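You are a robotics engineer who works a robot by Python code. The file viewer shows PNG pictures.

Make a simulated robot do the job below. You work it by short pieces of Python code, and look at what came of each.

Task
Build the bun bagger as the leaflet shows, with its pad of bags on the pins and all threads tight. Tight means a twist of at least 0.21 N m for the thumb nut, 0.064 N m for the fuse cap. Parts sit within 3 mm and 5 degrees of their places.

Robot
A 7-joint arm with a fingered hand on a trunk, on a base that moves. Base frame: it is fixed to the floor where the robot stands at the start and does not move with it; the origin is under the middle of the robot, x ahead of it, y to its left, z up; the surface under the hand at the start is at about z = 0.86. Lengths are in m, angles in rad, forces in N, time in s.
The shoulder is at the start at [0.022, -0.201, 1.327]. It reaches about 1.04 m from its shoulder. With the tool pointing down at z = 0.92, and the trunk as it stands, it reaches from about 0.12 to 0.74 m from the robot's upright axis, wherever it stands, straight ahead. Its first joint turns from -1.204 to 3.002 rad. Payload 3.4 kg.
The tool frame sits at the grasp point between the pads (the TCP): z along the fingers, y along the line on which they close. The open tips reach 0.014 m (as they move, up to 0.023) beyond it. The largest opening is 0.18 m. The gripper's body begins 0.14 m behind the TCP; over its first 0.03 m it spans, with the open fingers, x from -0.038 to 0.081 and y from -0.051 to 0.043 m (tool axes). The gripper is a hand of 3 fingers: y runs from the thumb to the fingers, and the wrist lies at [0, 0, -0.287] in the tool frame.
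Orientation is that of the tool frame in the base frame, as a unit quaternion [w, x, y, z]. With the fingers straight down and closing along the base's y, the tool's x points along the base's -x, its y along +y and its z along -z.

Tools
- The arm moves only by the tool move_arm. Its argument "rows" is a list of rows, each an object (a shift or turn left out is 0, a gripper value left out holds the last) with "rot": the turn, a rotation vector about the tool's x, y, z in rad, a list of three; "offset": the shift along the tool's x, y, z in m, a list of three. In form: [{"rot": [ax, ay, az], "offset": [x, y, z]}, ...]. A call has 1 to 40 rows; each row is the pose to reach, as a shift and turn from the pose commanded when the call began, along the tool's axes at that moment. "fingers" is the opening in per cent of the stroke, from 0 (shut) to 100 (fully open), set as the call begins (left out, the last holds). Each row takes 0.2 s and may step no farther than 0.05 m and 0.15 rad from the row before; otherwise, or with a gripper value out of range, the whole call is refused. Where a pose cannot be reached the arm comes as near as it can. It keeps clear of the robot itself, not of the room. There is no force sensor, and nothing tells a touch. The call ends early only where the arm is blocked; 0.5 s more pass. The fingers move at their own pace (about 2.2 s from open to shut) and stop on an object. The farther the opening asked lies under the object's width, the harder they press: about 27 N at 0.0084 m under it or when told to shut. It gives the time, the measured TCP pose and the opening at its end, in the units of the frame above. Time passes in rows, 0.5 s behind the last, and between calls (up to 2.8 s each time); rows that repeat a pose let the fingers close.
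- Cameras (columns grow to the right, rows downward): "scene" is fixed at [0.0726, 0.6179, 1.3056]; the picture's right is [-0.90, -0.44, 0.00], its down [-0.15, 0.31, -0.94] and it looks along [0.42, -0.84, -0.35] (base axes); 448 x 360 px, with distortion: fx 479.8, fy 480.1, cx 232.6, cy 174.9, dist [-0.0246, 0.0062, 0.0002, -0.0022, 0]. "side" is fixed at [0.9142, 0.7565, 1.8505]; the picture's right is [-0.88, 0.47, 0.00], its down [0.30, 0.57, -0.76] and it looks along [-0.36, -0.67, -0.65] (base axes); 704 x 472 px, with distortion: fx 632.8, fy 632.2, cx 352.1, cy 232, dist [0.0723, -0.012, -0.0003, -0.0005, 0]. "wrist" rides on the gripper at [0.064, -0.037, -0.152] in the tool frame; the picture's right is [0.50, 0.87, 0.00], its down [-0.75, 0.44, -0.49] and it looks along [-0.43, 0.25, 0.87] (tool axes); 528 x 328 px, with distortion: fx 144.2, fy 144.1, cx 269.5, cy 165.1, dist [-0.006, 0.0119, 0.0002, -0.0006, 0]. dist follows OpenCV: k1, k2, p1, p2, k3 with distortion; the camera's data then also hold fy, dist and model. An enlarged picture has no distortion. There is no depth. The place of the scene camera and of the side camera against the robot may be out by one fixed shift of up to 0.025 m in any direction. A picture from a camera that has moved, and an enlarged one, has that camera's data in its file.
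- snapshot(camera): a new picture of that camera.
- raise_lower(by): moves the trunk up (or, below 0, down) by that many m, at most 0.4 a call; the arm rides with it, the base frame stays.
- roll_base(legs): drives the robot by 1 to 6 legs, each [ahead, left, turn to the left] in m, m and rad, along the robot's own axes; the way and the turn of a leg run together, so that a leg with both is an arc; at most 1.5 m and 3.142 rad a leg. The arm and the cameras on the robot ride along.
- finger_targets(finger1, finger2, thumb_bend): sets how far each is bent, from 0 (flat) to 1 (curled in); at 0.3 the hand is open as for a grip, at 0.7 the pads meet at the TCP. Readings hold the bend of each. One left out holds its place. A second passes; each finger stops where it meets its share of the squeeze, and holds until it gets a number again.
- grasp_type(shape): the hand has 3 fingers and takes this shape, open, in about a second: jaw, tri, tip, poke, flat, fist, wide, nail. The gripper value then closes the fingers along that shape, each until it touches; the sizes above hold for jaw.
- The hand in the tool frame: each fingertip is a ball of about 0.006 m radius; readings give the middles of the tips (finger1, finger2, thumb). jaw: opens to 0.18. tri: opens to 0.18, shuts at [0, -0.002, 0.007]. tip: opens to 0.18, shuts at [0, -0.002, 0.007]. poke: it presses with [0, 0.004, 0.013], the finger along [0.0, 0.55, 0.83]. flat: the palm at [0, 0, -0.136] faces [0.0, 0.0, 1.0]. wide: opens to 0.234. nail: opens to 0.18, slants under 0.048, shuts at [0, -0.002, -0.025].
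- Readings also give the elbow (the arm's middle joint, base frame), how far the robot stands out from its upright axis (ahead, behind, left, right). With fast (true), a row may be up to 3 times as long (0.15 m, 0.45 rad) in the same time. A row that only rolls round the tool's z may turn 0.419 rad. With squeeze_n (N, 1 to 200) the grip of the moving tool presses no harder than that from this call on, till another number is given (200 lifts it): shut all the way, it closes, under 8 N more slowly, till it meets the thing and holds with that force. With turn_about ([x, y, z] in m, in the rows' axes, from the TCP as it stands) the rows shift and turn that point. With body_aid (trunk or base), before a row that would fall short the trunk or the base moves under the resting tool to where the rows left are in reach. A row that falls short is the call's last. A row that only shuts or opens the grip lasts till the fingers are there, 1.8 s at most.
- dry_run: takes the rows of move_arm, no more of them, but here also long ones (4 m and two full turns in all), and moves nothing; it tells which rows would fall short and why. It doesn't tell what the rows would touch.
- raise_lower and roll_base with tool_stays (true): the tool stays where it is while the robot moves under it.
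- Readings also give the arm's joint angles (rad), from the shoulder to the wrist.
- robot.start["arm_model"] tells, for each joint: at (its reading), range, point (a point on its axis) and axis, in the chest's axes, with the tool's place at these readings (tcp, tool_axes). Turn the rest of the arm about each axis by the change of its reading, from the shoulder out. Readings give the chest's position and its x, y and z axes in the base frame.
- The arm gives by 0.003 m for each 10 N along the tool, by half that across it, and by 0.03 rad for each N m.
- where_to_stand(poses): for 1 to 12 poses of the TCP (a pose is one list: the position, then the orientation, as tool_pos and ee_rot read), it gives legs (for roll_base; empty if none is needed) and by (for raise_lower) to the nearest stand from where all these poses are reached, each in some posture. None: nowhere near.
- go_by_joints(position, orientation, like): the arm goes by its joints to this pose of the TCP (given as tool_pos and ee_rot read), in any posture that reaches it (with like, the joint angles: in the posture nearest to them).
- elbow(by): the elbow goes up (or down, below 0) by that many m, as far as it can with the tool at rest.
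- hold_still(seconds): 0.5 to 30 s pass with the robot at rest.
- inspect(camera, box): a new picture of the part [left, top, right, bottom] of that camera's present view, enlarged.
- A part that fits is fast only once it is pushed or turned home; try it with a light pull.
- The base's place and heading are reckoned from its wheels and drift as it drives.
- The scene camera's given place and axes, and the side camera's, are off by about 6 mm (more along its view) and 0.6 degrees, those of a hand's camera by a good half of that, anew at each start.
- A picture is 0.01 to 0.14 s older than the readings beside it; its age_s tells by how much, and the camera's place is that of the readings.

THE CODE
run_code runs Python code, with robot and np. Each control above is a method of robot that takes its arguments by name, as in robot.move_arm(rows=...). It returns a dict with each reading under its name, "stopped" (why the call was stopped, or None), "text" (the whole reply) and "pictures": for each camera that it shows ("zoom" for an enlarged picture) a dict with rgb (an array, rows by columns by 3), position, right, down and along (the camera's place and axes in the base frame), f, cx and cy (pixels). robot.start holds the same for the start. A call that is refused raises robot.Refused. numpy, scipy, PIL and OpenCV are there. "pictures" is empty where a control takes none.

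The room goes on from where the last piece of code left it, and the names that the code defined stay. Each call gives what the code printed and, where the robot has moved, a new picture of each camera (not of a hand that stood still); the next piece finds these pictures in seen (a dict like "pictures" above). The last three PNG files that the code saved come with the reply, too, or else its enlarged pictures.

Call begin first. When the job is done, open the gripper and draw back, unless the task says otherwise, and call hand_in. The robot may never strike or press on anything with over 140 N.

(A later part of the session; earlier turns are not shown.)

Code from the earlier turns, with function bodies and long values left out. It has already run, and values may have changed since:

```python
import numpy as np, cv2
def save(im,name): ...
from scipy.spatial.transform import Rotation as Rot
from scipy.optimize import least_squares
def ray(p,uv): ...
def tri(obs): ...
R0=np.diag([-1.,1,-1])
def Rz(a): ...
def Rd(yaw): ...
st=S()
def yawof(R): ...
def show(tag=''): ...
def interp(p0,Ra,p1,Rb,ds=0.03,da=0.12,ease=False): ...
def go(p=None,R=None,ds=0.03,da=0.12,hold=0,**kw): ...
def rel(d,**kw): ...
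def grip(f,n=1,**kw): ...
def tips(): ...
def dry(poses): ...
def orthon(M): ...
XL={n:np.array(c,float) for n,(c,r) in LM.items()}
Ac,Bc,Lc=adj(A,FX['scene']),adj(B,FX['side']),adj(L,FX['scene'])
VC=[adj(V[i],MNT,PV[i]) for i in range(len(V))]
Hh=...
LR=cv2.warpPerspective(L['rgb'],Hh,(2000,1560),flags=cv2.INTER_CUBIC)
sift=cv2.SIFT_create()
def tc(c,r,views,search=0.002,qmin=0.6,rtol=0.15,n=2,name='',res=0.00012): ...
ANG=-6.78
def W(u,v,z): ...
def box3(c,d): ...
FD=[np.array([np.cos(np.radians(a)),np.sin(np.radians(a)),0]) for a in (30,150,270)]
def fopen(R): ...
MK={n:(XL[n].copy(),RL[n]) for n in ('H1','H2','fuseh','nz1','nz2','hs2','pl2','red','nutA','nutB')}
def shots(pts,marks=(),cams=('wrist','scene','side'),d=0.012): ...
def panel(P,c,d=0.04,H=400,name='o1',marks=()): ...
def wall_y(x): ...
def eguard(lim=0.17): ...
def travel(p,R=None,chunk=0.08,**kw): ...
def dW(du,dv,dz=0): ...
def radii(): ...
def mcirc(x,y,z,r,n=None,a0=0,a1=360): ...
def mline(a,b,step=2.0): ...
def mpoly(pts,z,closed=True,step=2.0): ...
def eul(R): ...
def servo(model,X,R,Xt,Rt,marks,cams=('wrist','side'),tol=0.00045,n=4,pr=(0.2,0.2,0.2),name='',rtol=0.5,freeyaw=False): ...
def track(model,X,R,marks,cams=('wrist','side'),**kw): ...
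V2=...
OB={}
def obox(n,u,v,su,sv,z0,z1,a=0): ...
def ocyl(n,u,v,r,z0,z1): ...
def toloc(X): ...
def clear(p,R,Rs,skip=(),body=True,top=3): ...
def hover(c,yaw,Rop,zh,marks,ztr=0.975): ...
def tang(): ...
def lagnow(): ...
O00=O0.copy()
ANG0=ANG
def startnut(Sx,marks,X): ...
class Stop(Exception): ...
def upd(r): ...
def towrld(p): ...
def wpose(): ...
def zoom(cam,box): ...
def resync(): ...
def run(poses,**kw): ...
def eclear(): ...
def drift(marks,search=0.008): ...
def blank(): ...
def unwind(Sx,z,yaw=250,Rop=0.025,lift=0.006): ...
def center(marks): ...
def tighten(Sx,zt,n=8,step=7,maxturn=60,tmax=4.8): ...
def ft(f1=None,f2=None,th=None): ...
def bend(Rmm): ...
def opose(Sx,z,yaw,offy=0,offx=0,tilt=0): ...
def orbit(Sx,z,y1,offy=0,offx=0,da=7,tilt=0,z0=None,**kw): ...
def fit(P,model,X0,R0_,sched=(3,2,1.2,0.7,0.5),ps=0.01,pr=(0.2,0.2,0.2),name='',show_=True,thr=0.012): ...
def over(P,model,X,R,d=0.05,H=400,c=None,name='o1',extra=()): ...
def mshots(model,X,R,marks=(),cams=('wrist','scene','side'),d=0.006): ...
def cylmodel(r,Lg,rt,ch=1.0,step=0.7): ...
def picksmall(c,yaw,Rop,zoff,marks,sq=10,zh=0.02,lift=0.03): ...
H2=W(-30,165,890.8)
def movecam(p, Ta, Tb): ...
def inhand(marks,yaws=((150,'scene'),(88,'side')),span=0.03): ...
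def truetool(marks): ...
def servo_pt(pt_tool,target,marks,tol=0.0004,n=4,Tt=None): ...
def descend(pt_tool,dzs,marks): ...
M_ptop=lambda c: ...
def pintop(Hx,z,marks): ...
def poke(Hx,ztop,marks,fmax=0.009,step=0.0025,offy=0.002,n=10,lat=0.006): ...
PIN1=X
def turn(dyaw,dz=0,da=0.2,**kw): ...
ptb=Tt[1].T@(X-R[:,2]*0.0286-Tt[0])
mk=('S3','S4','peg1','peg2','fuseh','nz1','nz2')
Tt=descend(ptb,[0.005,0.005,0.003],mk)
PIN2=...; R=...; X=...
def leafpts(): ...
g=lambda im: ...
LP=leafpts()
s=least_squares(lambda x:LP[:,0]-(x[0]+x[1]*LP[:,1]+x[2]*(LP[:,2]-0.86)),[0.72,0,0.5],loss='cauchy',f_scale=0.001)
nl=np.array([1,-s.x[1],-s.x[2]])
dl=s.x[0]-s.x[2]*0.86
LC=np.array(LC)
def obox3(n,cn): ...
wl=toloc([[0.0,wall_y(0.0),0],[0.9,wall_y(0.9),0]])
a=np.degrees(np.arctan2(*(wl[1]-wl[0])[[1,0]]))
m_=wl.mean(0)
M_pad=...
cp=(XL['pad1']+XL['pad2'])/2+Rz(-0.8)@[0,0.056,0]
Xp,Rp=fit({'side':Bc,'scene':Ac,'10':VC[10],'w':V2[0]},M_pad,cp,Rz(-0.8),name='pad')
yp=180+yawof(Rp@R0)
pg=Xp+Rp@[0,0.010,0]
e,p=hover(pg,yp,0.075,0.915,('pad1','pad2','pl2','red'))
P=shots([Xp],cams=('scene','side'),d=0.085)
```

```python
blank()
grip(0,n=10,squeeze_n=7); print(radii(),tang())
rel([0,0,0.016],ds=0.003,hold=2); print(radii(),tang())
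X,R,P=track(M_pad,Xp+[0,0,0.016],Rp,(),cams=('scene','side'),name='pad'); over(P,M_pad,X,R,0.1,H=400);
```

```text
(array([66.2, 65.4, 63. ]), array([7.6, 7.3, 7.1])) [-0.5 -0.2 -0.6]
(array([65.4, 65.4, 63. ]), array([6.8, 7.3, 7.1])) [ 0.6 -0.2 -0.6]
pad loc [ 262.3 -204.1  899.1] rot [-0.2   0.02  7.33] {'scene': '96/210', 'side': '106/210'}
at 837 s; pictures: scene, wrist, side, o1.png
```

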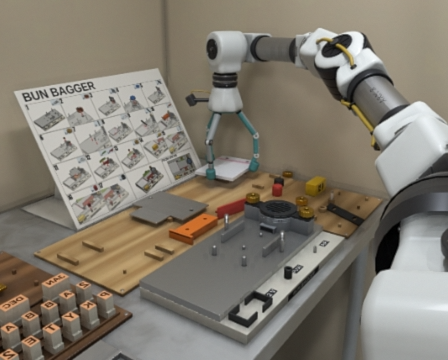

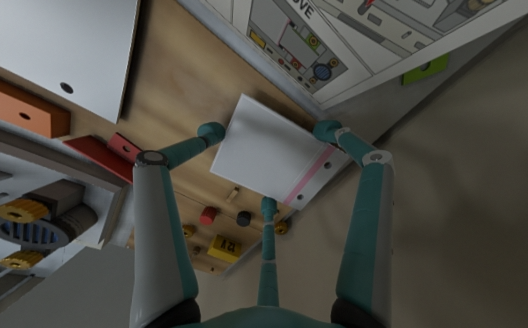

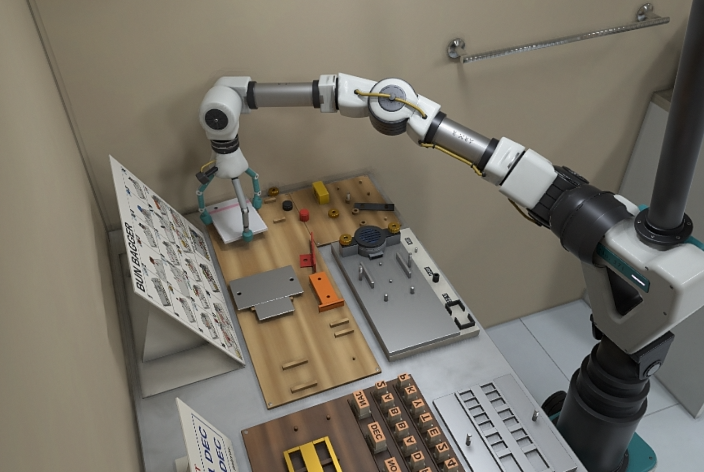

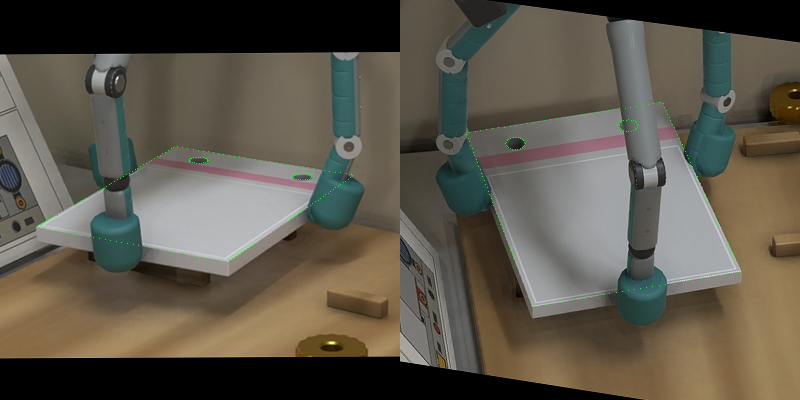

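```python
blank()
def carry(X,R,Xt,Rt,ztr=0.975,ds=0.025):
    # move so that the held part (pose X,R) gets to Xt,Rt, by way of height ztr
    dR=Rt@R.T; Rn=orthon(dR@st.R); pn=np.array(Xt)+dR@(st.p-X); y=yawof(Rn); y+=360*round((st.ytarget-y)/360) if hasattr(st,'ytarget') and st.ytarget is not None else 360*round((st.yaw-y)/360); st.ytarget=None
    go([st.p[0],st.p[1],max(ztr,st.p[2])],ds=0.015); tl=Rd(st.yaw).T@st.R
    n=max(1,int(np.ceil(abs(y-st.yaw)/60)),int(np.ceil(np.linalg.norm(pn[:2]-st.p[:2])/0.1))); p0=st.p.copy(); y0=st.yaw; tl2=Rd(y).T@Rn
    for i in range(1,n+1):
        eguard(); s=i/n; t_=tl@Rot.from_rotvec(Rot.from_matrix(tl.T@tl2).as_rotvec()*s).as_matrix()
        go(p0+(np.array([pn[0],pn[1],p0[2]])-p0)*s,Rd(y0+(y-y0)*s)@t_,ds=ds,da=0.12)
    st.yaw=y; eguard(); go(pn,Rn,ds=0.01,hold=2)
Tp=W(0.6,164.5+56,922)
carry(X,R,Tp,Rz(ANG)); show(); print(radii(),tang())
mk=('S3','S4','peg1','peg2','nz1','nz2')
X,R,P=track(M_pad,Tp,Rz(ANG),mk,cams=('wrist','scene','side'),name='pad')
X,R,P,ok=servo(M_pad,X,R,W(0.6,164.5+56,918),Rz(ANG),mk,cams=('wrist','side'),name='pad',rtol=0.4); print(ok)
over(P,M_pad,X,R,0.06,H=400,c=W(0,165,915),extra=[PIN1,PIN2]);
```

```text
t 848.8 pos [0.4186 0.0573 0.9308] err mm [-0.3  1.1  3.2] rot err deg [0.27 0.04 0.2 ] yaw 172.1 w 0.1135 bend [0.43, 0.44, 0.46] q [-0.134, 2.32, 0.496, 2.157, -0.953, 1.227, -0.639]
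(array([66.5, 65.8, 60.9]), array([7. , 6.5, 7.1])) [ 0.3 -1.   0.1]
wfix [ 0.5 -1.3 -0.3 -0.3 -0.4  0.1] {'S4': 0.15, 'peg2': 0.32, 'nz1': 0.05, 'nz2': 0.09}
pad loc [  0.8 219.6 925.8] rot [-0.09 -0.19  0.45] {'wrist': '105/210', 'scene': '71/210', 'side': '99/210'}
wfix [-0.2  0.2 -0.5 -0.2 -0.2 -0.7] {'S4': 0.15, 'peg2': 0.34, 'nz1': 0.06, 'nz2': 0.02}
pad loc [  2.3 219.8 918.7] rot [-0.13 -0.28 -0.  ] {'wrist': '118/210', 'side': '92/210'}
wfix [ 1.1 -0.1 -0.1 -0.3 -0.5  0.2] {'S3': 0.04, 'S4': 0.14, 'peg2': 0.37, 'nz1': 0.05, 'nz2': 0.03}
pad loc [  0.5 220.4 917.6] rot [ 0.31  0.13 -0.02] {'wrist': '114/210', 'side': '100/210'}
True
at 850 s; pictures: scene, wrist, side, o1.png
```

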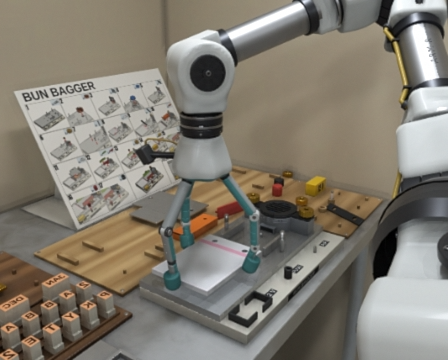

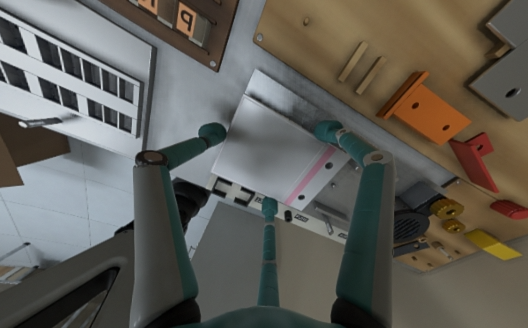

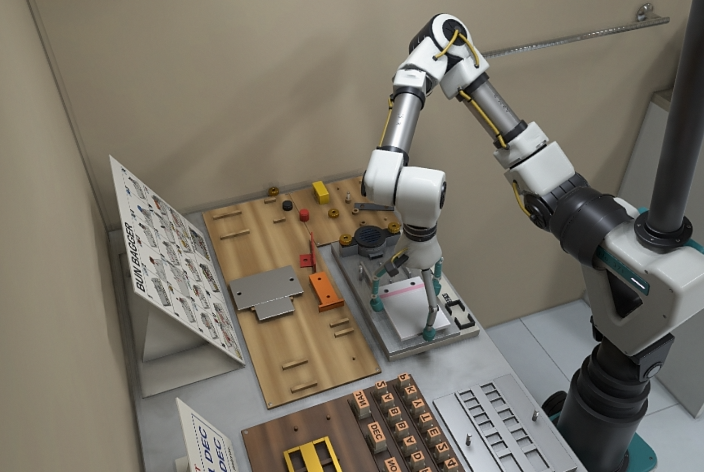

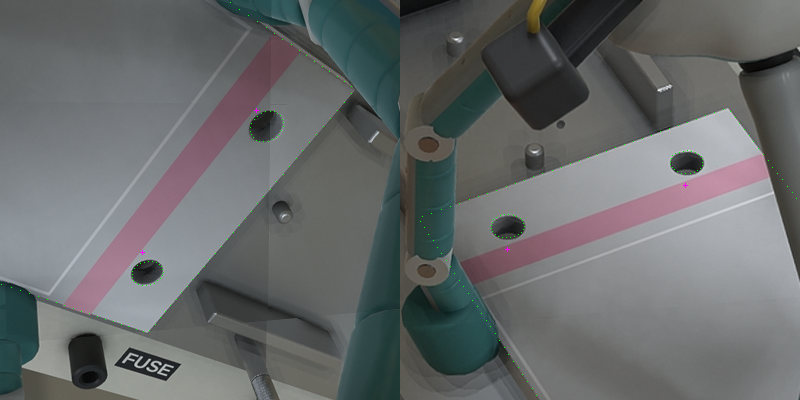

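```python
blank()
rel([0,0,-0.007],ds=0.001); X,R,P=track(M_pad,X-[0,0,0.007],R,mk,name='pad')
if X[2]<0.9117 and np.abs(eul(R)).max()<1:
    dz=0.8995-X[2]; rel([0,0,dz],ds=0.002); X,R,P=track(M_pad,X+[0,0,dz],R,mk,name='pad'); print(np.round((st.mp-st.p)*1000,1),radii())
    if X[2]<0.904:
        grip(fopen(0.074),n=4); rel([0,0,0.05],ds=0.01,hold=1); X,R,P=track(M_pad,W(0.3,220.8,898.8),Rz(ANG),mk,cams=('wrist','scene','side'),name='pad placed')
over(P,M_pad,X,R,0.085,H=400);
```

```text
wfix [ 0.6 -0.6  0.2 -0.5 -0.1 -0.6] {'S3': 0.02, 'S4': 0.14, 'peg2': 0.31, 'nz1': 0.08, 'nz2': 0.03}
pad loc [  0.  220.9 910.6] rot [ 0.4   0.13 -0.04] {'wrist': '118/210', 'side': '91/210'}
wfix [ 1.  -0.7 -0.2 -0.9 -0.6 -0.2] {'S3': 0.01, 'S4': 0.13, 'peg2': 0.41, 'nz1': 0.11, 'nz2': 0.11}
pad loc [  0.7 221.8 902.7] rot [ 0.17 -0.51 -0.11] {'wrist': '111/210', 'side': '78/210'}
[-0.6  1.   5.3] (array([66.8, 65.8, 60.9]), array([7.3, 6.5, 7.1]))
wfix [-0.1 -2.1 -0.8  0.1  0.   0.4] {'S4': 0.22, 'peg1': 0.11, 'peg2': 0.15, 'nz1': 0.09, 'nz2': 0.04}
pad placed loc [ -0.8 220.4 898.5] rot [-0.49  0.02  0.25] {'wrist': '81/210', 'scene': '93/210', 'side': '115/210'}
at 857 s; pictures: scene, wrist, side, o1.png
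```

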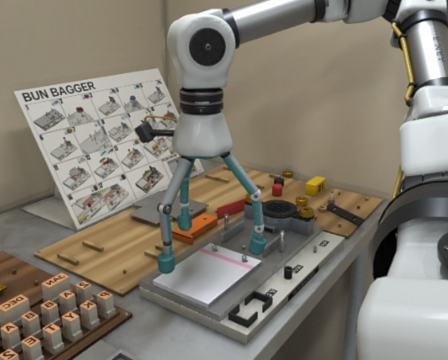

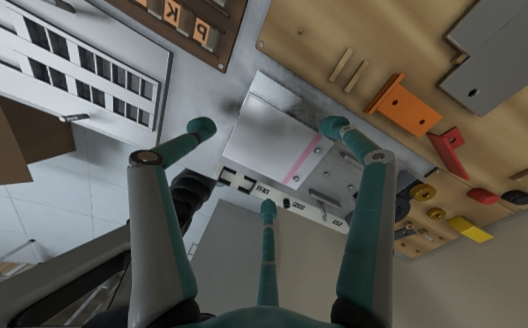

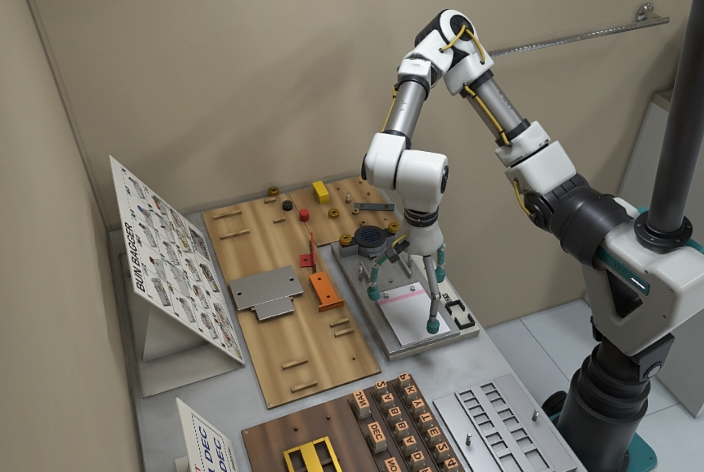

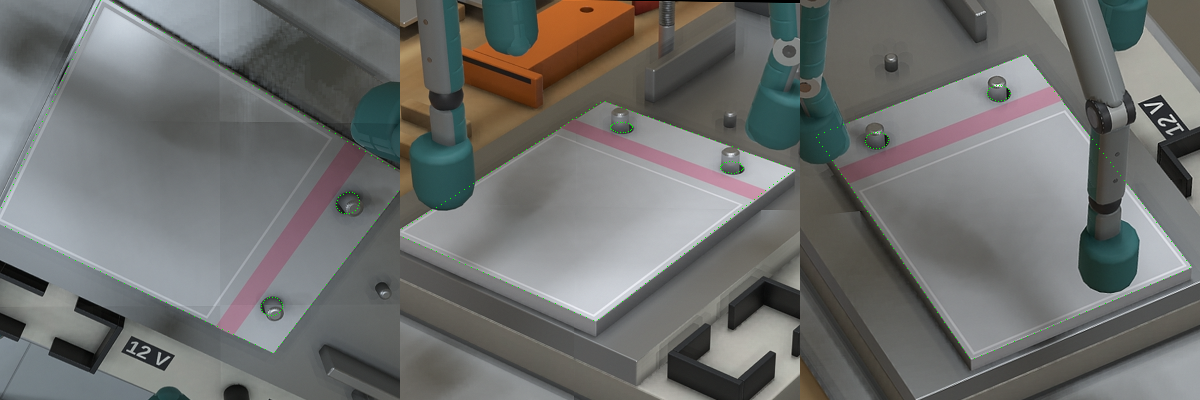

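```python
blank()
OB.pop('pad'); obox('padp',0,221,105,143,890,898.8); MK.pop('pad1'); MK.pop('pad2')
MK['cupA']=(W(0,0,0)*0+tc(O00+Rz(ANG0)@np.array([-30.2,-155.2,875.5])/1000,0.0045,VC+V2+[Bc],name='cupA',rtol=0.25)[0],0.0045)
cb=(XL['bar1']+XL['bar2'])/2
go([st.p[0],st.p[1],0.98]); travel([0.33,-0.25,0.98],120); go([0.31,-0.30,0.95],hold=2); show(); print(eclear())
VB=[]
for y in (120,30):
    travel(st.p,y); rel([0,0,0],hold=1); VB.append(shots(box3(cb,[0.05,0.04,0.005]),('nutA','cupA','red','S4','nz1'),('wrist',),d=0.006)['wrist'])
P={'a':Ac,'b':Bc,'w0':VB[0],'w1':VB[1]}
save(np.vstack([panel({'a':Ac,'b':Bc},cb,0.062,H=520,name=None),panel({'a':VB[0],'b':VB[1]},cb,0.062,H=520,name=None)]),'o1')
```

```text
cupA [ 0.3441 -0.3258  0.8762] r 4.42 n 9 e 0.19
 t 865.6 pos [ 0.3098 -0.2994  0.9481] err mm [-0.2  0.6 -1.9] rot err deg [ 0.61 -0.09 -0.09] yaw 119.9 w 0.1355 bend [0.4, 0.4, 0.4] q [1.04, 2.182, -0.806, 1.845, -1.15, 1.566, -0.702]
0.18263888597352923
wfix [-0.9  0.2  0.5 -0.4 -0.   0.2] {'cupA': 0.03, 'red': 0.05, 'nz1': 0.04}
wfix [-0.8 -0.8  0.1 -2.4  0.1  1.5] {'nutA': 0.15, 'cupA': 0.1, 'S4': 0.15, 'nz1': 0.13}
at 872 s; pictures: scene, wrist, side, o1.png
```

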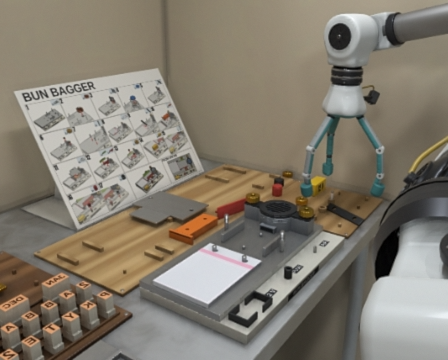

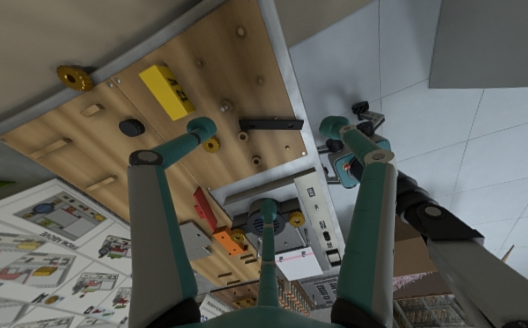

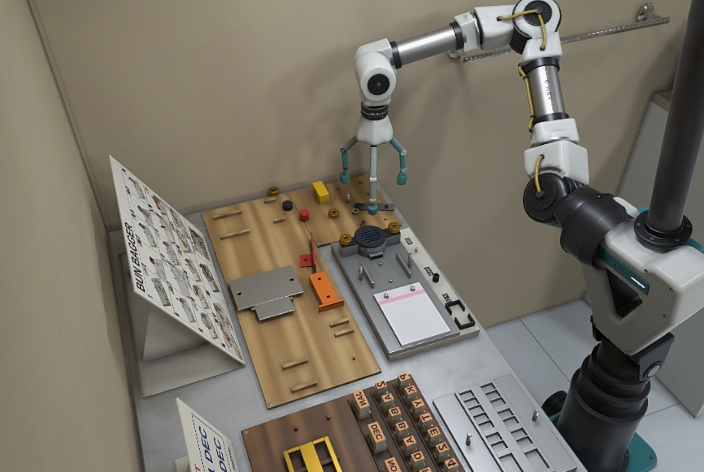

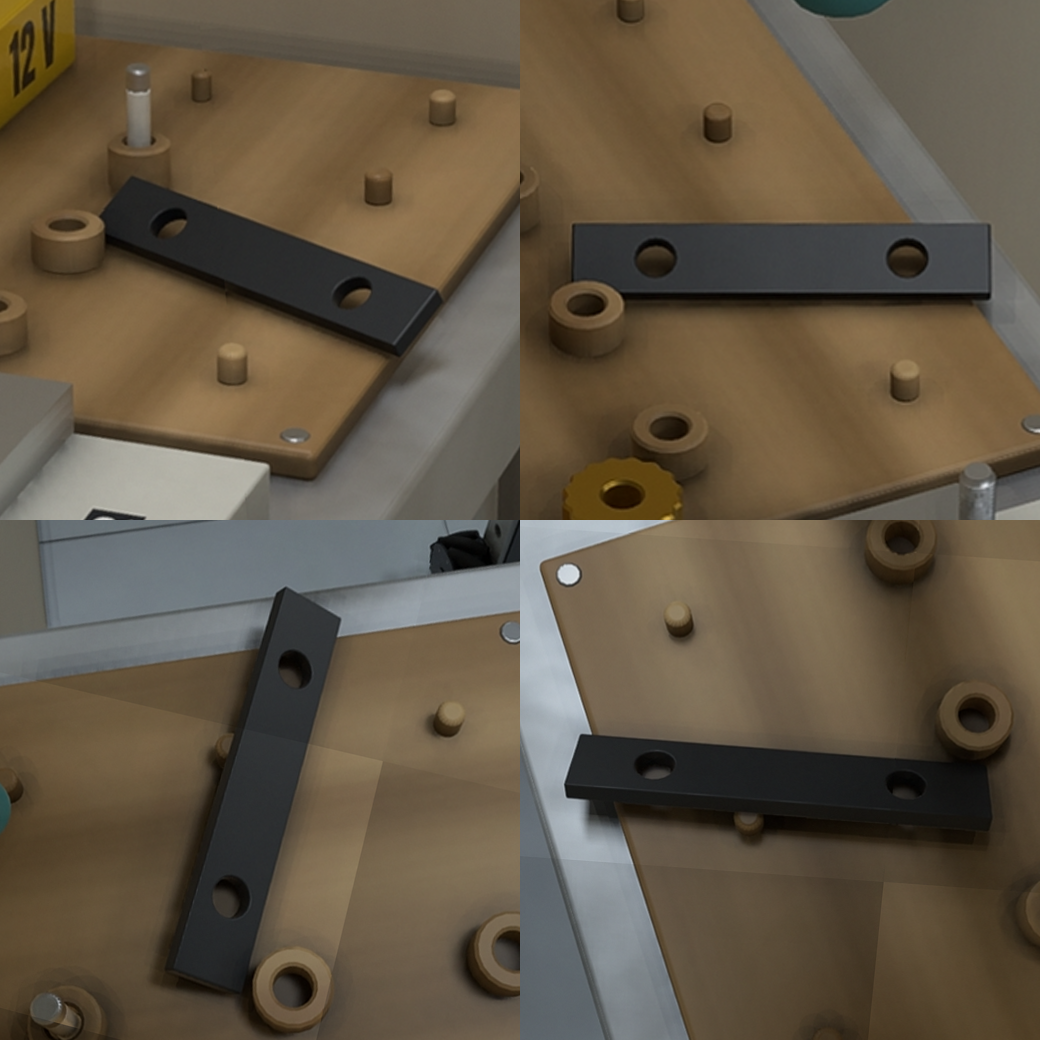

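```python
blank()
ex=XL['bar1']-XL['bar2']; ex/=np.linalg.norm(ex); ey=np.cross([0,0,1],ex); ey/=np.linalg.norm(ey)
Rb=np.stack([ex,ey,np.cross(ex,ey)],1)@Rot.from_euler('x',-28,degrees=True).as_matrix()
def barmodel(Lb=50,wb=9,tb=4):
    def m(c):
        out=[mcirc(30,0,0,4.9),mcirc(-30,0,0,4.9),mpoly([(Lb,wb),(-Lb,wb),(-Lb,-wb),(Lb,-wb)],-0.1)]
        s=1 if c[1]>0 else -1
        if abs(c[1])>0.1*abs(c[2]): out.append(mline([-Lb,s*wb,-tb],[Lb,s*wb,-tb]))
        return np.vstack(out)
    return m
PB={'scene':Ac,'side':Bc,'w0':VB[0],'w1':VB[1]}
for wb,tb in ((9,3),(9,4),(10,4),(8.5,4)):
    Xb,Rb2=fit(PB,barmodel(50,wb,tb),cb,Rb,name=str((wb,tb)),sched=(2,1.2,0.7,0.5))
M_b=barmodel(50,9,4); Xb,Rb=fit(PB,M_b,cb,Rb,sched=(2,1.2,0.7,0.5)); print(Xb,Rb)
save(np.vstack([over({'scene':Ac,'side':Bc},M_b,Xb,Rb,0.055,H=480,name=None),over({'w0':VB[0],'w1':VB[1]},M_b,Xb,Rb,0.055,H=480,name=None)]),'o1')
print([ (Xb+Rb@np.array([0,s*9,z])/1000)[2].round(4) for s in (1,-1) for z in (0,-4)])
```

```text
(9, 3) loc [ -74.2 -153.7  875.6] rot [-26.73  11.03 -23.16] {'scene': '108/216', 'side': '119/216', 'w0': '92/216', 'w1': '73/216'}
(9, 4) loc [ -74.1 -153.5  875.7] rot [-28.71  11.87 -23.23] {'scene': '127/216', 'side': '143/216', 'w0': '124/216', 'w1': '130/216'}
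(10, 4) loc [ -74.5 -154.7  875. ] rot [-18.24   7.12 -22.63] {'scene': '118/218', 'side': '96/218', 'w0': '36/218', 'w1': '31/218'}
(8.5, 4) loc [ -74.1 -153.4  875.3] rot [-25.83  10.77 -23.25] {'scene': '67/214', 'side': '111/214', 'w0': '101/214', 'w1': '107/214'}
 loc [ -74.1 -153.5  875.7] rot [-28.71  11.87 -23.23] {'scene': '127/216', 'side': '143/216', 'w0': '124/216', 'w1': '130/216'}
[ 0.2949 -0.3181  0.8757] [[ 0.8593  0.4363  0.2669]
 [-0.5115  0.7325  0.4493]
 [ 0.0005 -0.5226  0.8526]]
[np.float64(0.871), np.float64(0.8676), np.float64(0.8804), np.float64(0.877)]
at 872 s; pictures: o1.png
```

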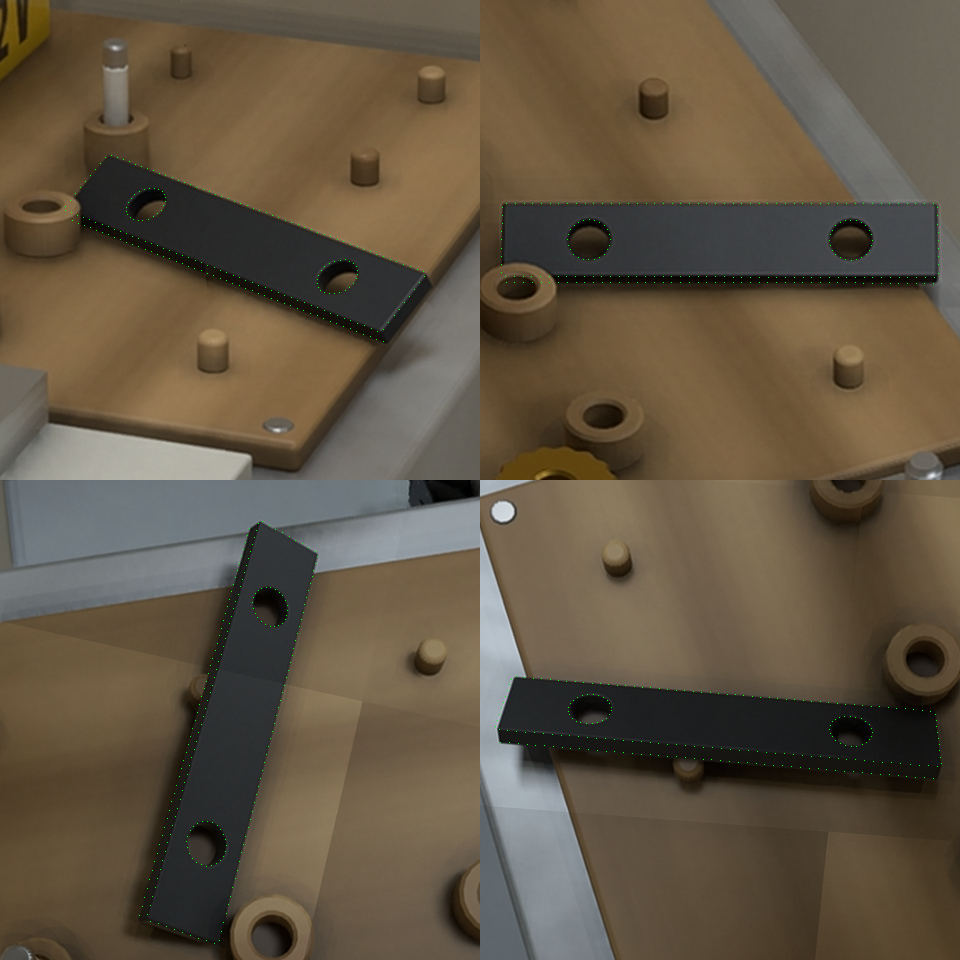

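```python
blank()
ZB=0.0095  # ball centre beyond my TCP
def hand_pts(Rs,body=False,fat=False):
    out=[];lab=[]
    for i,Rr in enumerate(np.broadcast_to(Rs,3)):
        a=np.radians(np.interp(Rr,[6,19.5,34,47.7,69,96,138],[49,45,40,33,18,0,-25]) if i<2 else np.interp(Rr,[-20,6,10.5,20.5,34,47.6,68,96,138],[50,33,32,29,24,18,8,-5,-30]))
        er=FD[i];ez=np.array([0,0,1.]);et=np.cross(ez,er); d=-np.sin(a)*er+np.cos(a)*ez; o=np.cos(a)*er+np.sin(a)*ez
        b=Rr*er+(9.5+np.interp(Rr,[-16.5,-5,6,96,118,138],[-10.7,-4.3,0,0,-9,-22]))*ez; pts=[]
        for t in np.linspace(0,2*np.pi,12,endpoint=False):
            for ph in (0.0,0.5,1.0,1.5): pts.append(b+6.5*(np.cos(ph)*d+np.sin(ph)*(np.cos(t)*o+np.sin(t)*et)))
            for s in np.arange(2,36,2.5): pts.append(b-s*d+6.5*(np.cos(t)*o+np.sin(t)*et))
        k1=b-(35 if i<2 else 40)*d; k2=k1+er*np.interp(Rr,[6,50,96,138],[16,3,-10,-30])-46*ez; k3=25*er-150*ez
        for A_,B_,r in ((k1,k2,7.5),(k2,k3,9)):
            for s in np.linspace(0,1,8):
                for t in np.linspace(0,2*np.pi,8,endpoint=False): pts.append(A_+(B_-A_)*s+r*(np.cos(t)*er+np.sin(t)*et))
        out+=pts;lab+=[i]*len(pts)
    if body:
        for z,r in ((-140,42),(-160,45),(-200,40),(-240,50),(-290,75),(-340,70)):
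            for t in np.linspace(0,2*np.pi,16,endpoint=False): out.append([r*np.cos(t),r*np.sin(t),z]);lab.append(3)
        for d_ in box3([72,-42,-160],[16,16,16]): out.append(d_);lab.append(3)
    return np.array(out),np.array(lab)
# things on the board were entered in the first base frame: move them into the present one
ONBASE=('deck','strip','S1','S2','S3','S4','rib1','rib2','ring','ears','outlet','fuseh','air','bath','peg1','peg2','N1','N2','P1','P2','padp','wall','leaflet')
for n,o in list(OB.items()):
    if n not in ONBASE:
        cw=O00+Rz(ANG0)@o[1]/1000; OB[n]=(o[0],toloc(cw),o[2],None if o[3] is None else Rz(ANG0-ANG)@o[3])
cbm=Xb+Rb@np.array([0,-1.2,-2])/1000; low=Rb[:,1]*[1,1,0]; low/=np.linalg.norm(low); yb=np.degrees(np.arctan2(low[1],low[0]))+90
pg=cbm+low*0.032+[0,0,ZB]; print(cbm,yb,pg,clear(pg,Rd(yb),[72,72,0],skip=('bar',),top=4))
travel([pg[0],pg[1],0.95],yb); rel([0,0,0],squeeze_n=7); ft(bend(72),bend(72),0.725); ft(bend(72),bend(72),0.725); print(tips())
go(pg+[0,0,0.022],ds=0.01,hold=2); mkb=('nutA','cupA','red','nz1','S4'); center(mkb); go(pg+[0,0,0.008],ds=0.004,hold=1); center(mkb); go(pg,ds=0.002,hold=1); show()
P=shots([cbm],d=0.06); panel(P,cbm,0.08,H=450);
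```

```text
[ 0.2938 -0.3199  0.8747] 149.2170198368455 [ 0.3102 -0.2924  0.8842] [(6.1, 'fusecup', 0), (8.2, 'fuse', 0), (14.0, 'cupA', 0), (23.7, 'cupB', 2)]
[[ 0.0642  0.0372  0.0082]
 [-0.0645  0.037   0.0075]
 [ 0.0003 -0.0163  0.0076]]
tcp err [ 0.6 -0.2 -0.9]
tcp err [ 0.3 -0.3  0.1]
 t 883.8 pos [ 0.3088 -0.2912  0.8841] err mm [-1.3  1.2 -0.1] rot err deg [ 0.36  0.02 -0.06] yaw 149.2 w 0.0595 bend [0.4, 0.4, 0.72] q [1.126, 2.136, -0.967, 1.927, -1.246, 1.473, -1.154]
at 884 s; pictures: scene, wrist, side, o1.png
```

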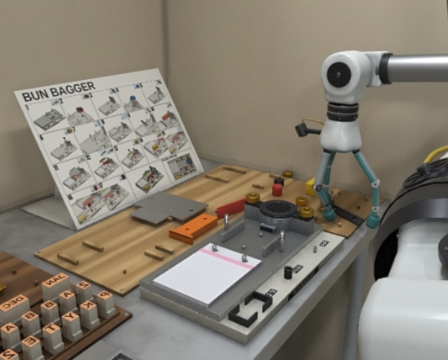

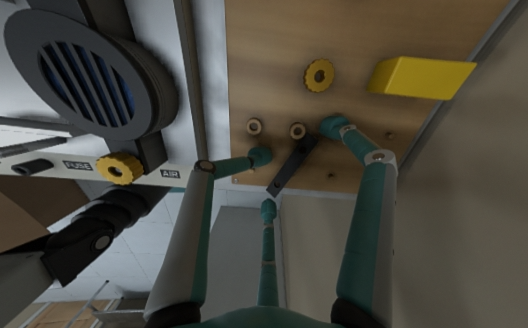

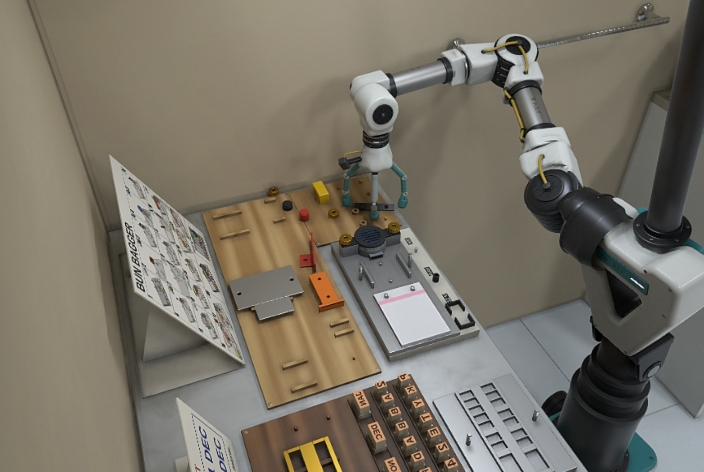

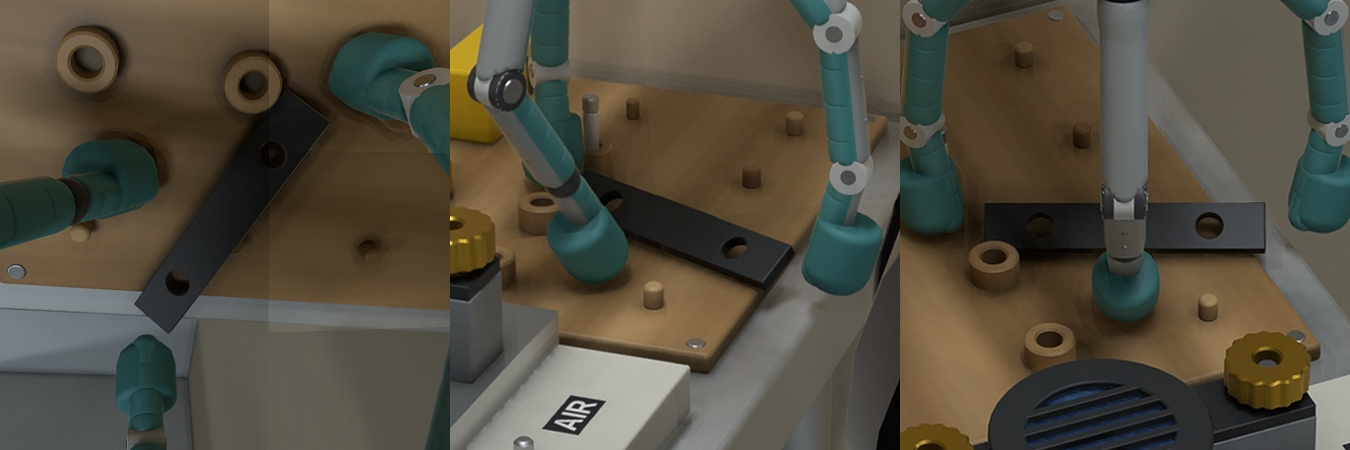

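```python
blank(); print(tips())
ft(bend(66),bend(66)); print(radii(),tang()); ft(bend(58),bend(58)); print(radii(),tang()); ft(bend(58),bend(58)); print(radii(),tang(),st.r['bend'])
X,R,P=track(M_b,Xb,Rb,mkb,cams=('wrist','scene','side'),name='bar gripped')
rel([0,0,0.012],ds=0.002,hold=1); print(radii(),tang())
X,R,P=track(M_b,X+[0,0,0.012],R,mkb,cams=('wrist','scene','side'),name='bar lifted'); over(P,M_b,X,R,0.07,H=450);
```

```text
[[ 0.0642  0.0372  0.0082]
 [-0.0645  0.037   0.0075]
 [ 0.0001 -0.0021  0.0058]]
(array([68.1, 67.4,  2.1]), array([7.7, 6.7, 5.8])) [ 0.3 -0.5  0.1]
(array([63.3, 62.1,  2.1]), array([6.6, 6.7, 5.8])) [-0.8  1.4  0.1]
(array([62.9, 61.4,  2.1]), array([7.9, 7.1, 5.8])) [1.5 0.4 0.1] [0.45, 0.45, 0.72]
wfix [ 0.1  0.2  0.6 -0.  -0.2 -1.4] {'nutA': 0.11, 'cupA': 0.11}
bar gripped loc [ -74.3 -152.2  875.5] rot [-24.53  10.33 -23.5 ] {'wrist': '102/166', 'scene': '105/216', 'side': '110/216'}
(array([62.9, 61.4,  2.1]), array([7.9, 7.1, 5.8])) [1.5 0.4 0.1]
wfix [-0.3 -0.   0.1 -0.5 -0.2 -1.2] {'nutA': 0.16, 'cupA': 0.2, 'S4': 0.01}
bar lifted loc [ -74.2 -152.2  887.5] rot [-25.49  10.7  -23.41] {'wrist': '111/166', 'scene': '105/216', 'side': '137/216'}
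at 889 s; pictures: scene, wrist, side, o1.png
```

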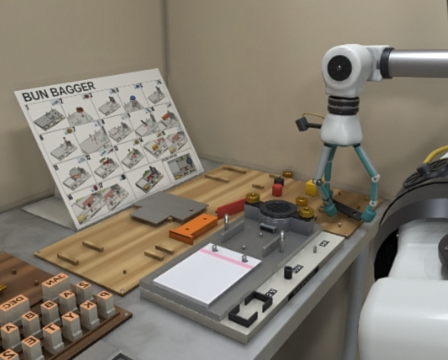

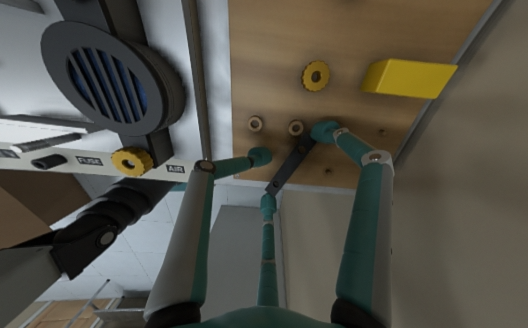

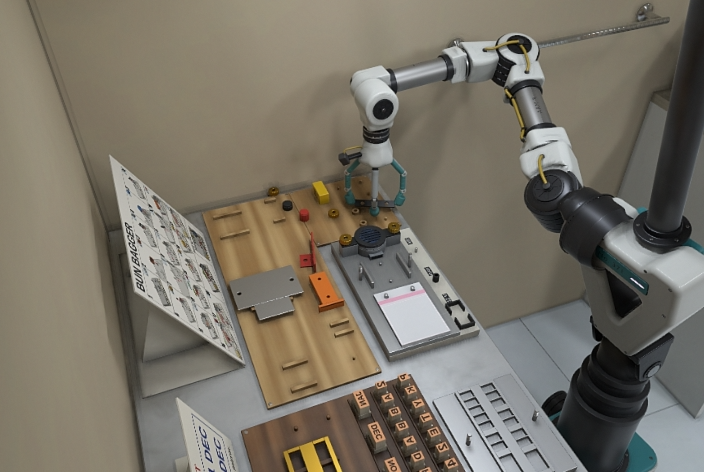

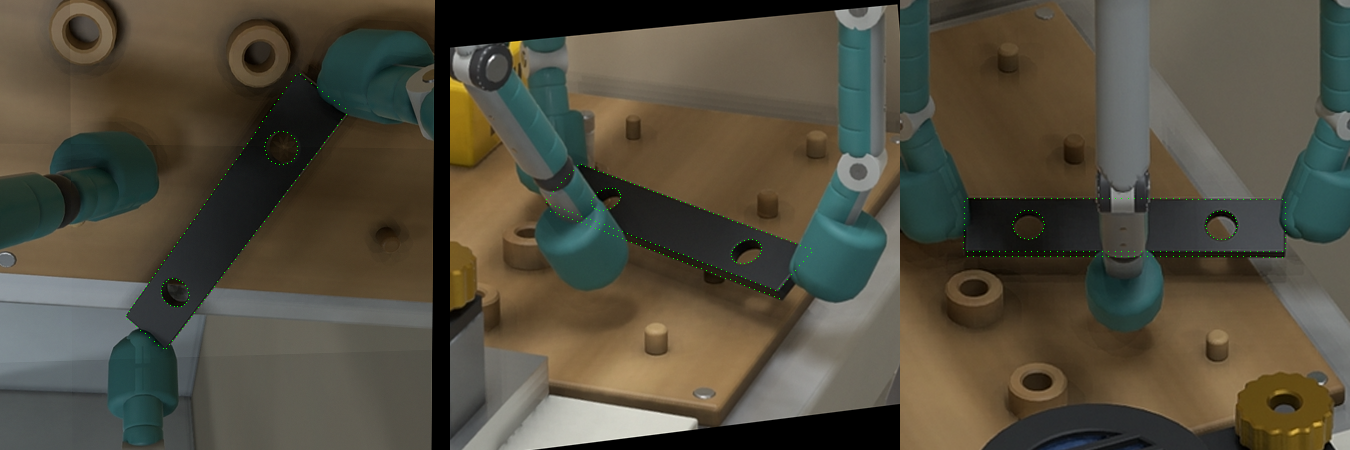

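```python
blank()
Tb=W(0.6,164.5,935); dR=Rz(ANG)@R.T; Rn=dR@st.R; pn=Tb+dR@(st.p-X); print(Rn[:,2],pn)
print(dry([(st.p+[0.03,0,0.08],st.R),(pn+[0,0,0.04],Rn),(pn-[0,0,0.03],Rn)])); print(clear(pn-[0,0,0.029],Rn,[62,62,2],top=4))
Tin=(st.R.T@(X-st.p),st.R.T@R)
def held(): return st.p+st.R@Tin[0],st.R@Tin[1]
go(st.p+[0.012,0,0.03],ds=0.008); go(st.p+[0.04,0.01,0.05],ds=0.012); print(radii())
y=st.yaw+ (ANG-yawof(R@R0)); 
Xm,Rm=held(); dRz=Rz(23.4); go(W(0,165,975)+dRz@(st.p-Xm)+[0,-0.16,0],dRz@st.R,ds=0.02); eguard(); go(st.p+[0,0.16,0],ds=0.02); st.yaw+=23.4; print(radii())
X,R=held(); X,R,P=track(M_b,X,R,mk,cams=('wrist','scene','side'),name='bar'); over(P,M_b,X,R,0.07,H=400);
```

```text
[ 0.0609  0.4648 -0.8833] [0.414  0.0084 0.9561]
every row is in reach
fingertips at the last pose, as now bent (base frame): [[0.463, -0.024, 0.908], [0.356, -0.009, 0.909], [0.413, 0.012, 0.925]]
[(-0.7, 'padp', 1), (7.1, 'deck', 1), (12.2, 'P2', 1), (14.6, 'P1', 0)]
(array([62.9, 61.4,  2.1]), array([7.9, 7.1, 5.8]))
(array([62.9, 61.4,  2.1]), array([7.9, 7.1, 5.8]))
wfix [ 0.  -0.9 -0.  -0.2 -0.2 -1. ] {'S4': 0.01, 'peg1': 0.04, 'nz1': 0.08, 'nz2': 0.04}
bar loc [  1.1 163.3 977.6] rot [-30.06   0.43  -0.48] {'wrist': '136/216', 'scene': '101/216', 'side': '106/216'}
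at 896 s; pictures: scene, wrist, side, o1.png
```

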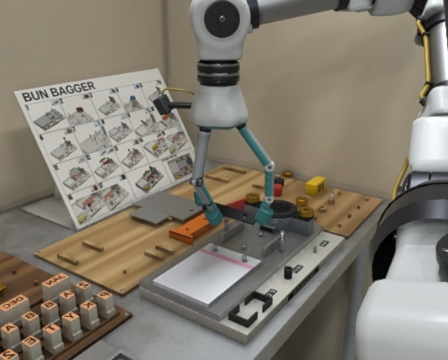

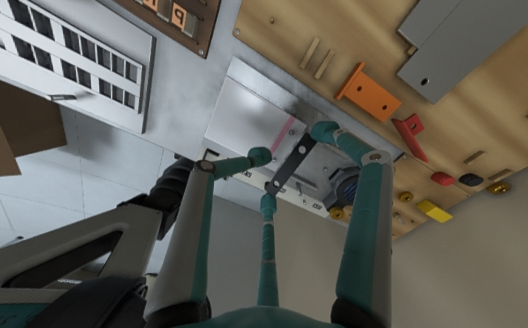

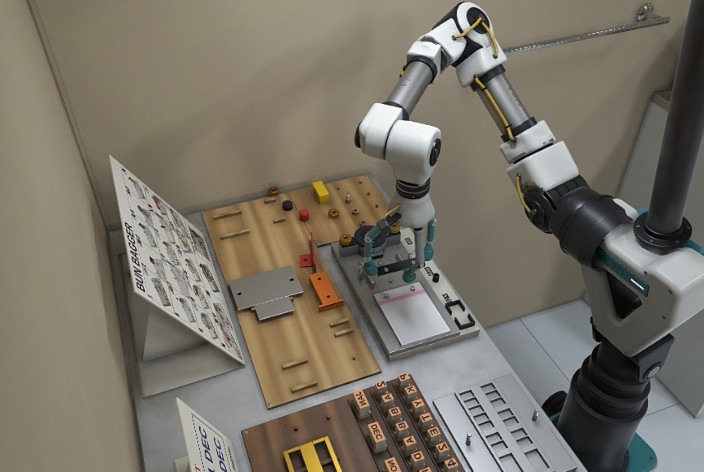

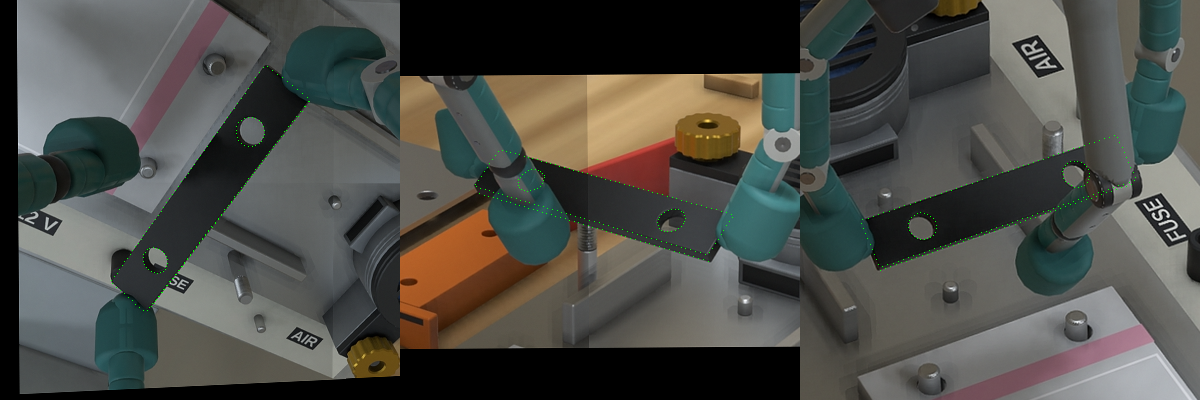

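```python
blank()
def goto_part(X,R,Xt,Rt,ds=0.01,da=0.08,hold=1):
    # rigid move of the held part along a straight line, turning about the part
    seq=interp(np.array(X),R,np.array(Xt),Rt,ds,da); a=R.T@(st.p-X); b=R.T@st.R
    return run([(p_+R_@a,orthon(R_@b)) for p_,R_ in seq+seq[-1:]*hold])
goto_part(X,R,W(0.6,164.5,945),Rz(ANG)); print(eclear()); goto_part(W(0.6,164.5,945),Rz(ANG),W(0.6,164.5,917),Rz(ANG),hold=2); show()
X,R,P=track(M_b,W(0.6,164.5,917),Rz(ANG),mk,cams=('wrist','scene','side'),name='bar')
X,R,P,ok=servo(M_b,X,R,W(0.6,164.5,913.5),Rz(ANG),mk,cams=('wrist','scene','side'),name='bar',rtol=2.0); print(ok)
over(P,M_b,X,R,0.06,H=400,extra=[PIN1,PIN2]);
```

```text
0.14800263919166262
 t 899.0 pos [0.4118 0.01   0.9408] err mm [-1.1 -0.5  3.4] rot err deg [ 0.39 -0.26  0.15] yaw 173.0 w 0.0487 bend [0.45, 0.45, 0.72] q [0.363, 1.531, 0.155, 2.101, -1.052, 1.497, -0.867]
wfix [ 0.9 -1.2 -0.4 -0.3 -0.  -0.7] {'S4': 0.08, 'peg2': 0.16, 'nz1': 0.05, 'nz2': 0.06}
bar loc [  0.4 165.7 917.5] rot [-3.09 -0.76  0.28] {'wrist': '115/216', 'scene': '76/216', 'side': '108/216'}
wfix [-1.  -1.1  0.4 -0.2  0.3  0.2] {'S4': 0.09, 'peg2': 0.15, 'nz1': 0.01, 'nz2': 0.05}
bar loc [  0.1 164.3 913.8] rot [-0.38 -0.13  0.07] {'wrist': '102/216', 'scene': '71/216', 'side': '107/216'}
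wfix [-0.4 -1.6 -0.8 -0.1 -0.   0.2] {'S4': 0.11, 'peg1': 1.93, 'peg2': 0.13, 'nz1': 0.08, 'nz2': 0.09}
bar loc [  0.9 164.8 913.3] rot [-0.49  0.2  -0.11] {'wrist': '104/216', 'scene': '65/216', 'side': '108/216'}
True
at 901 s; pictures: scene, wrist, side, o1.png
```

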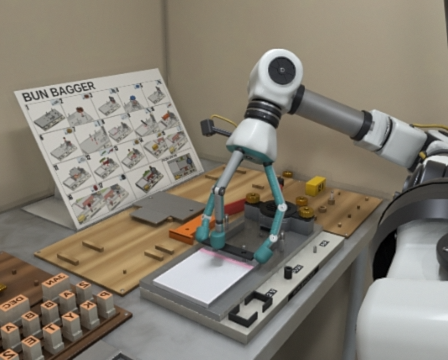

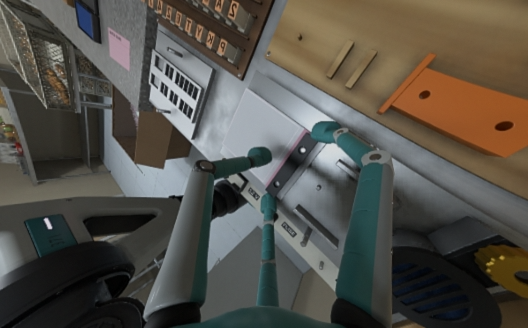

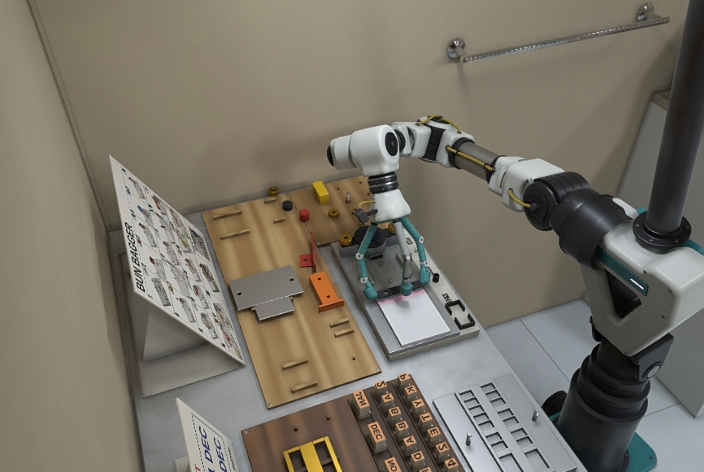

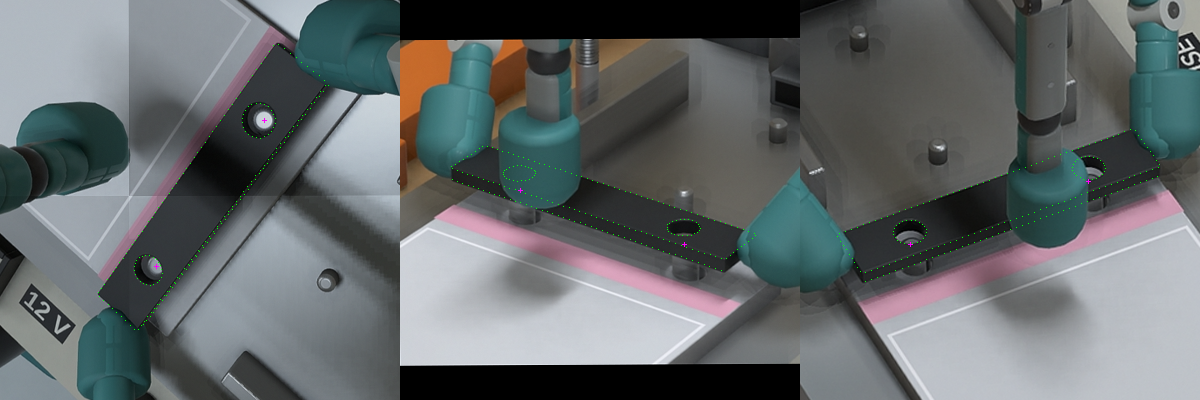

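```python
blank()
rel(dW(-0.2,-0.1,-7.3),ds=0.001); X,R,P=track(M_b,X-[0,0,0.0073],R,mk,cams=('wrist','scene','side'),name='bar',sched=(2,1.2,0.7,0.5)); print(np.round((st.mp-st.p)*1000,1),radii())
if X[2]<0.908 and np.abs(eul(R)).max()<4:
    ft(bend(70),bend(70)); ft(bend(72),bend(72)); rel(-st.R[:,2]*0.04,ds=0.01,hold=1)
    X,R,P=track(M_b,W(0.3,164.8,902.8),Rz(ANG),mk,cams=('wrist','scene','side'),name='bar placed',sched=(2,1.2,0.7,0.5))
over(P,M_b,X,R,0.06,H=400);
```

```text
wfix [ 0.8 -0.5  0.2 -0.3 -0.1 -0.6] {'S4': 0.1, 'peg2': 0.14, 'nz2': 0.02}
bar loc [  0.7 164.9 906.1] rot [-0.15  0.25  0.07] {'wrist': '111/216', 'scene': '60/216', 'side': '90/216'}
[-1.  -0.2  4.5] (array([62.9, 61.4,  2.1]), array([7.9, 7.1, 5.8]))
wfix [ 0.4 -1.   0.2  0.2  0.8  1.1] {'S3': 0.08, 'S4': 0.12, 'peg1': 0.24, 'nz1': 0.13, 'nz2': 0.07}
bar placed loc [  0.4 164.  903.2] rot [-0.83  0.05  0.31] {'wrist': '114/216', 'scene': '165/216', 'side': '148/216'}
at 906 s; pictures: scene, wrist, side, o1.png
```

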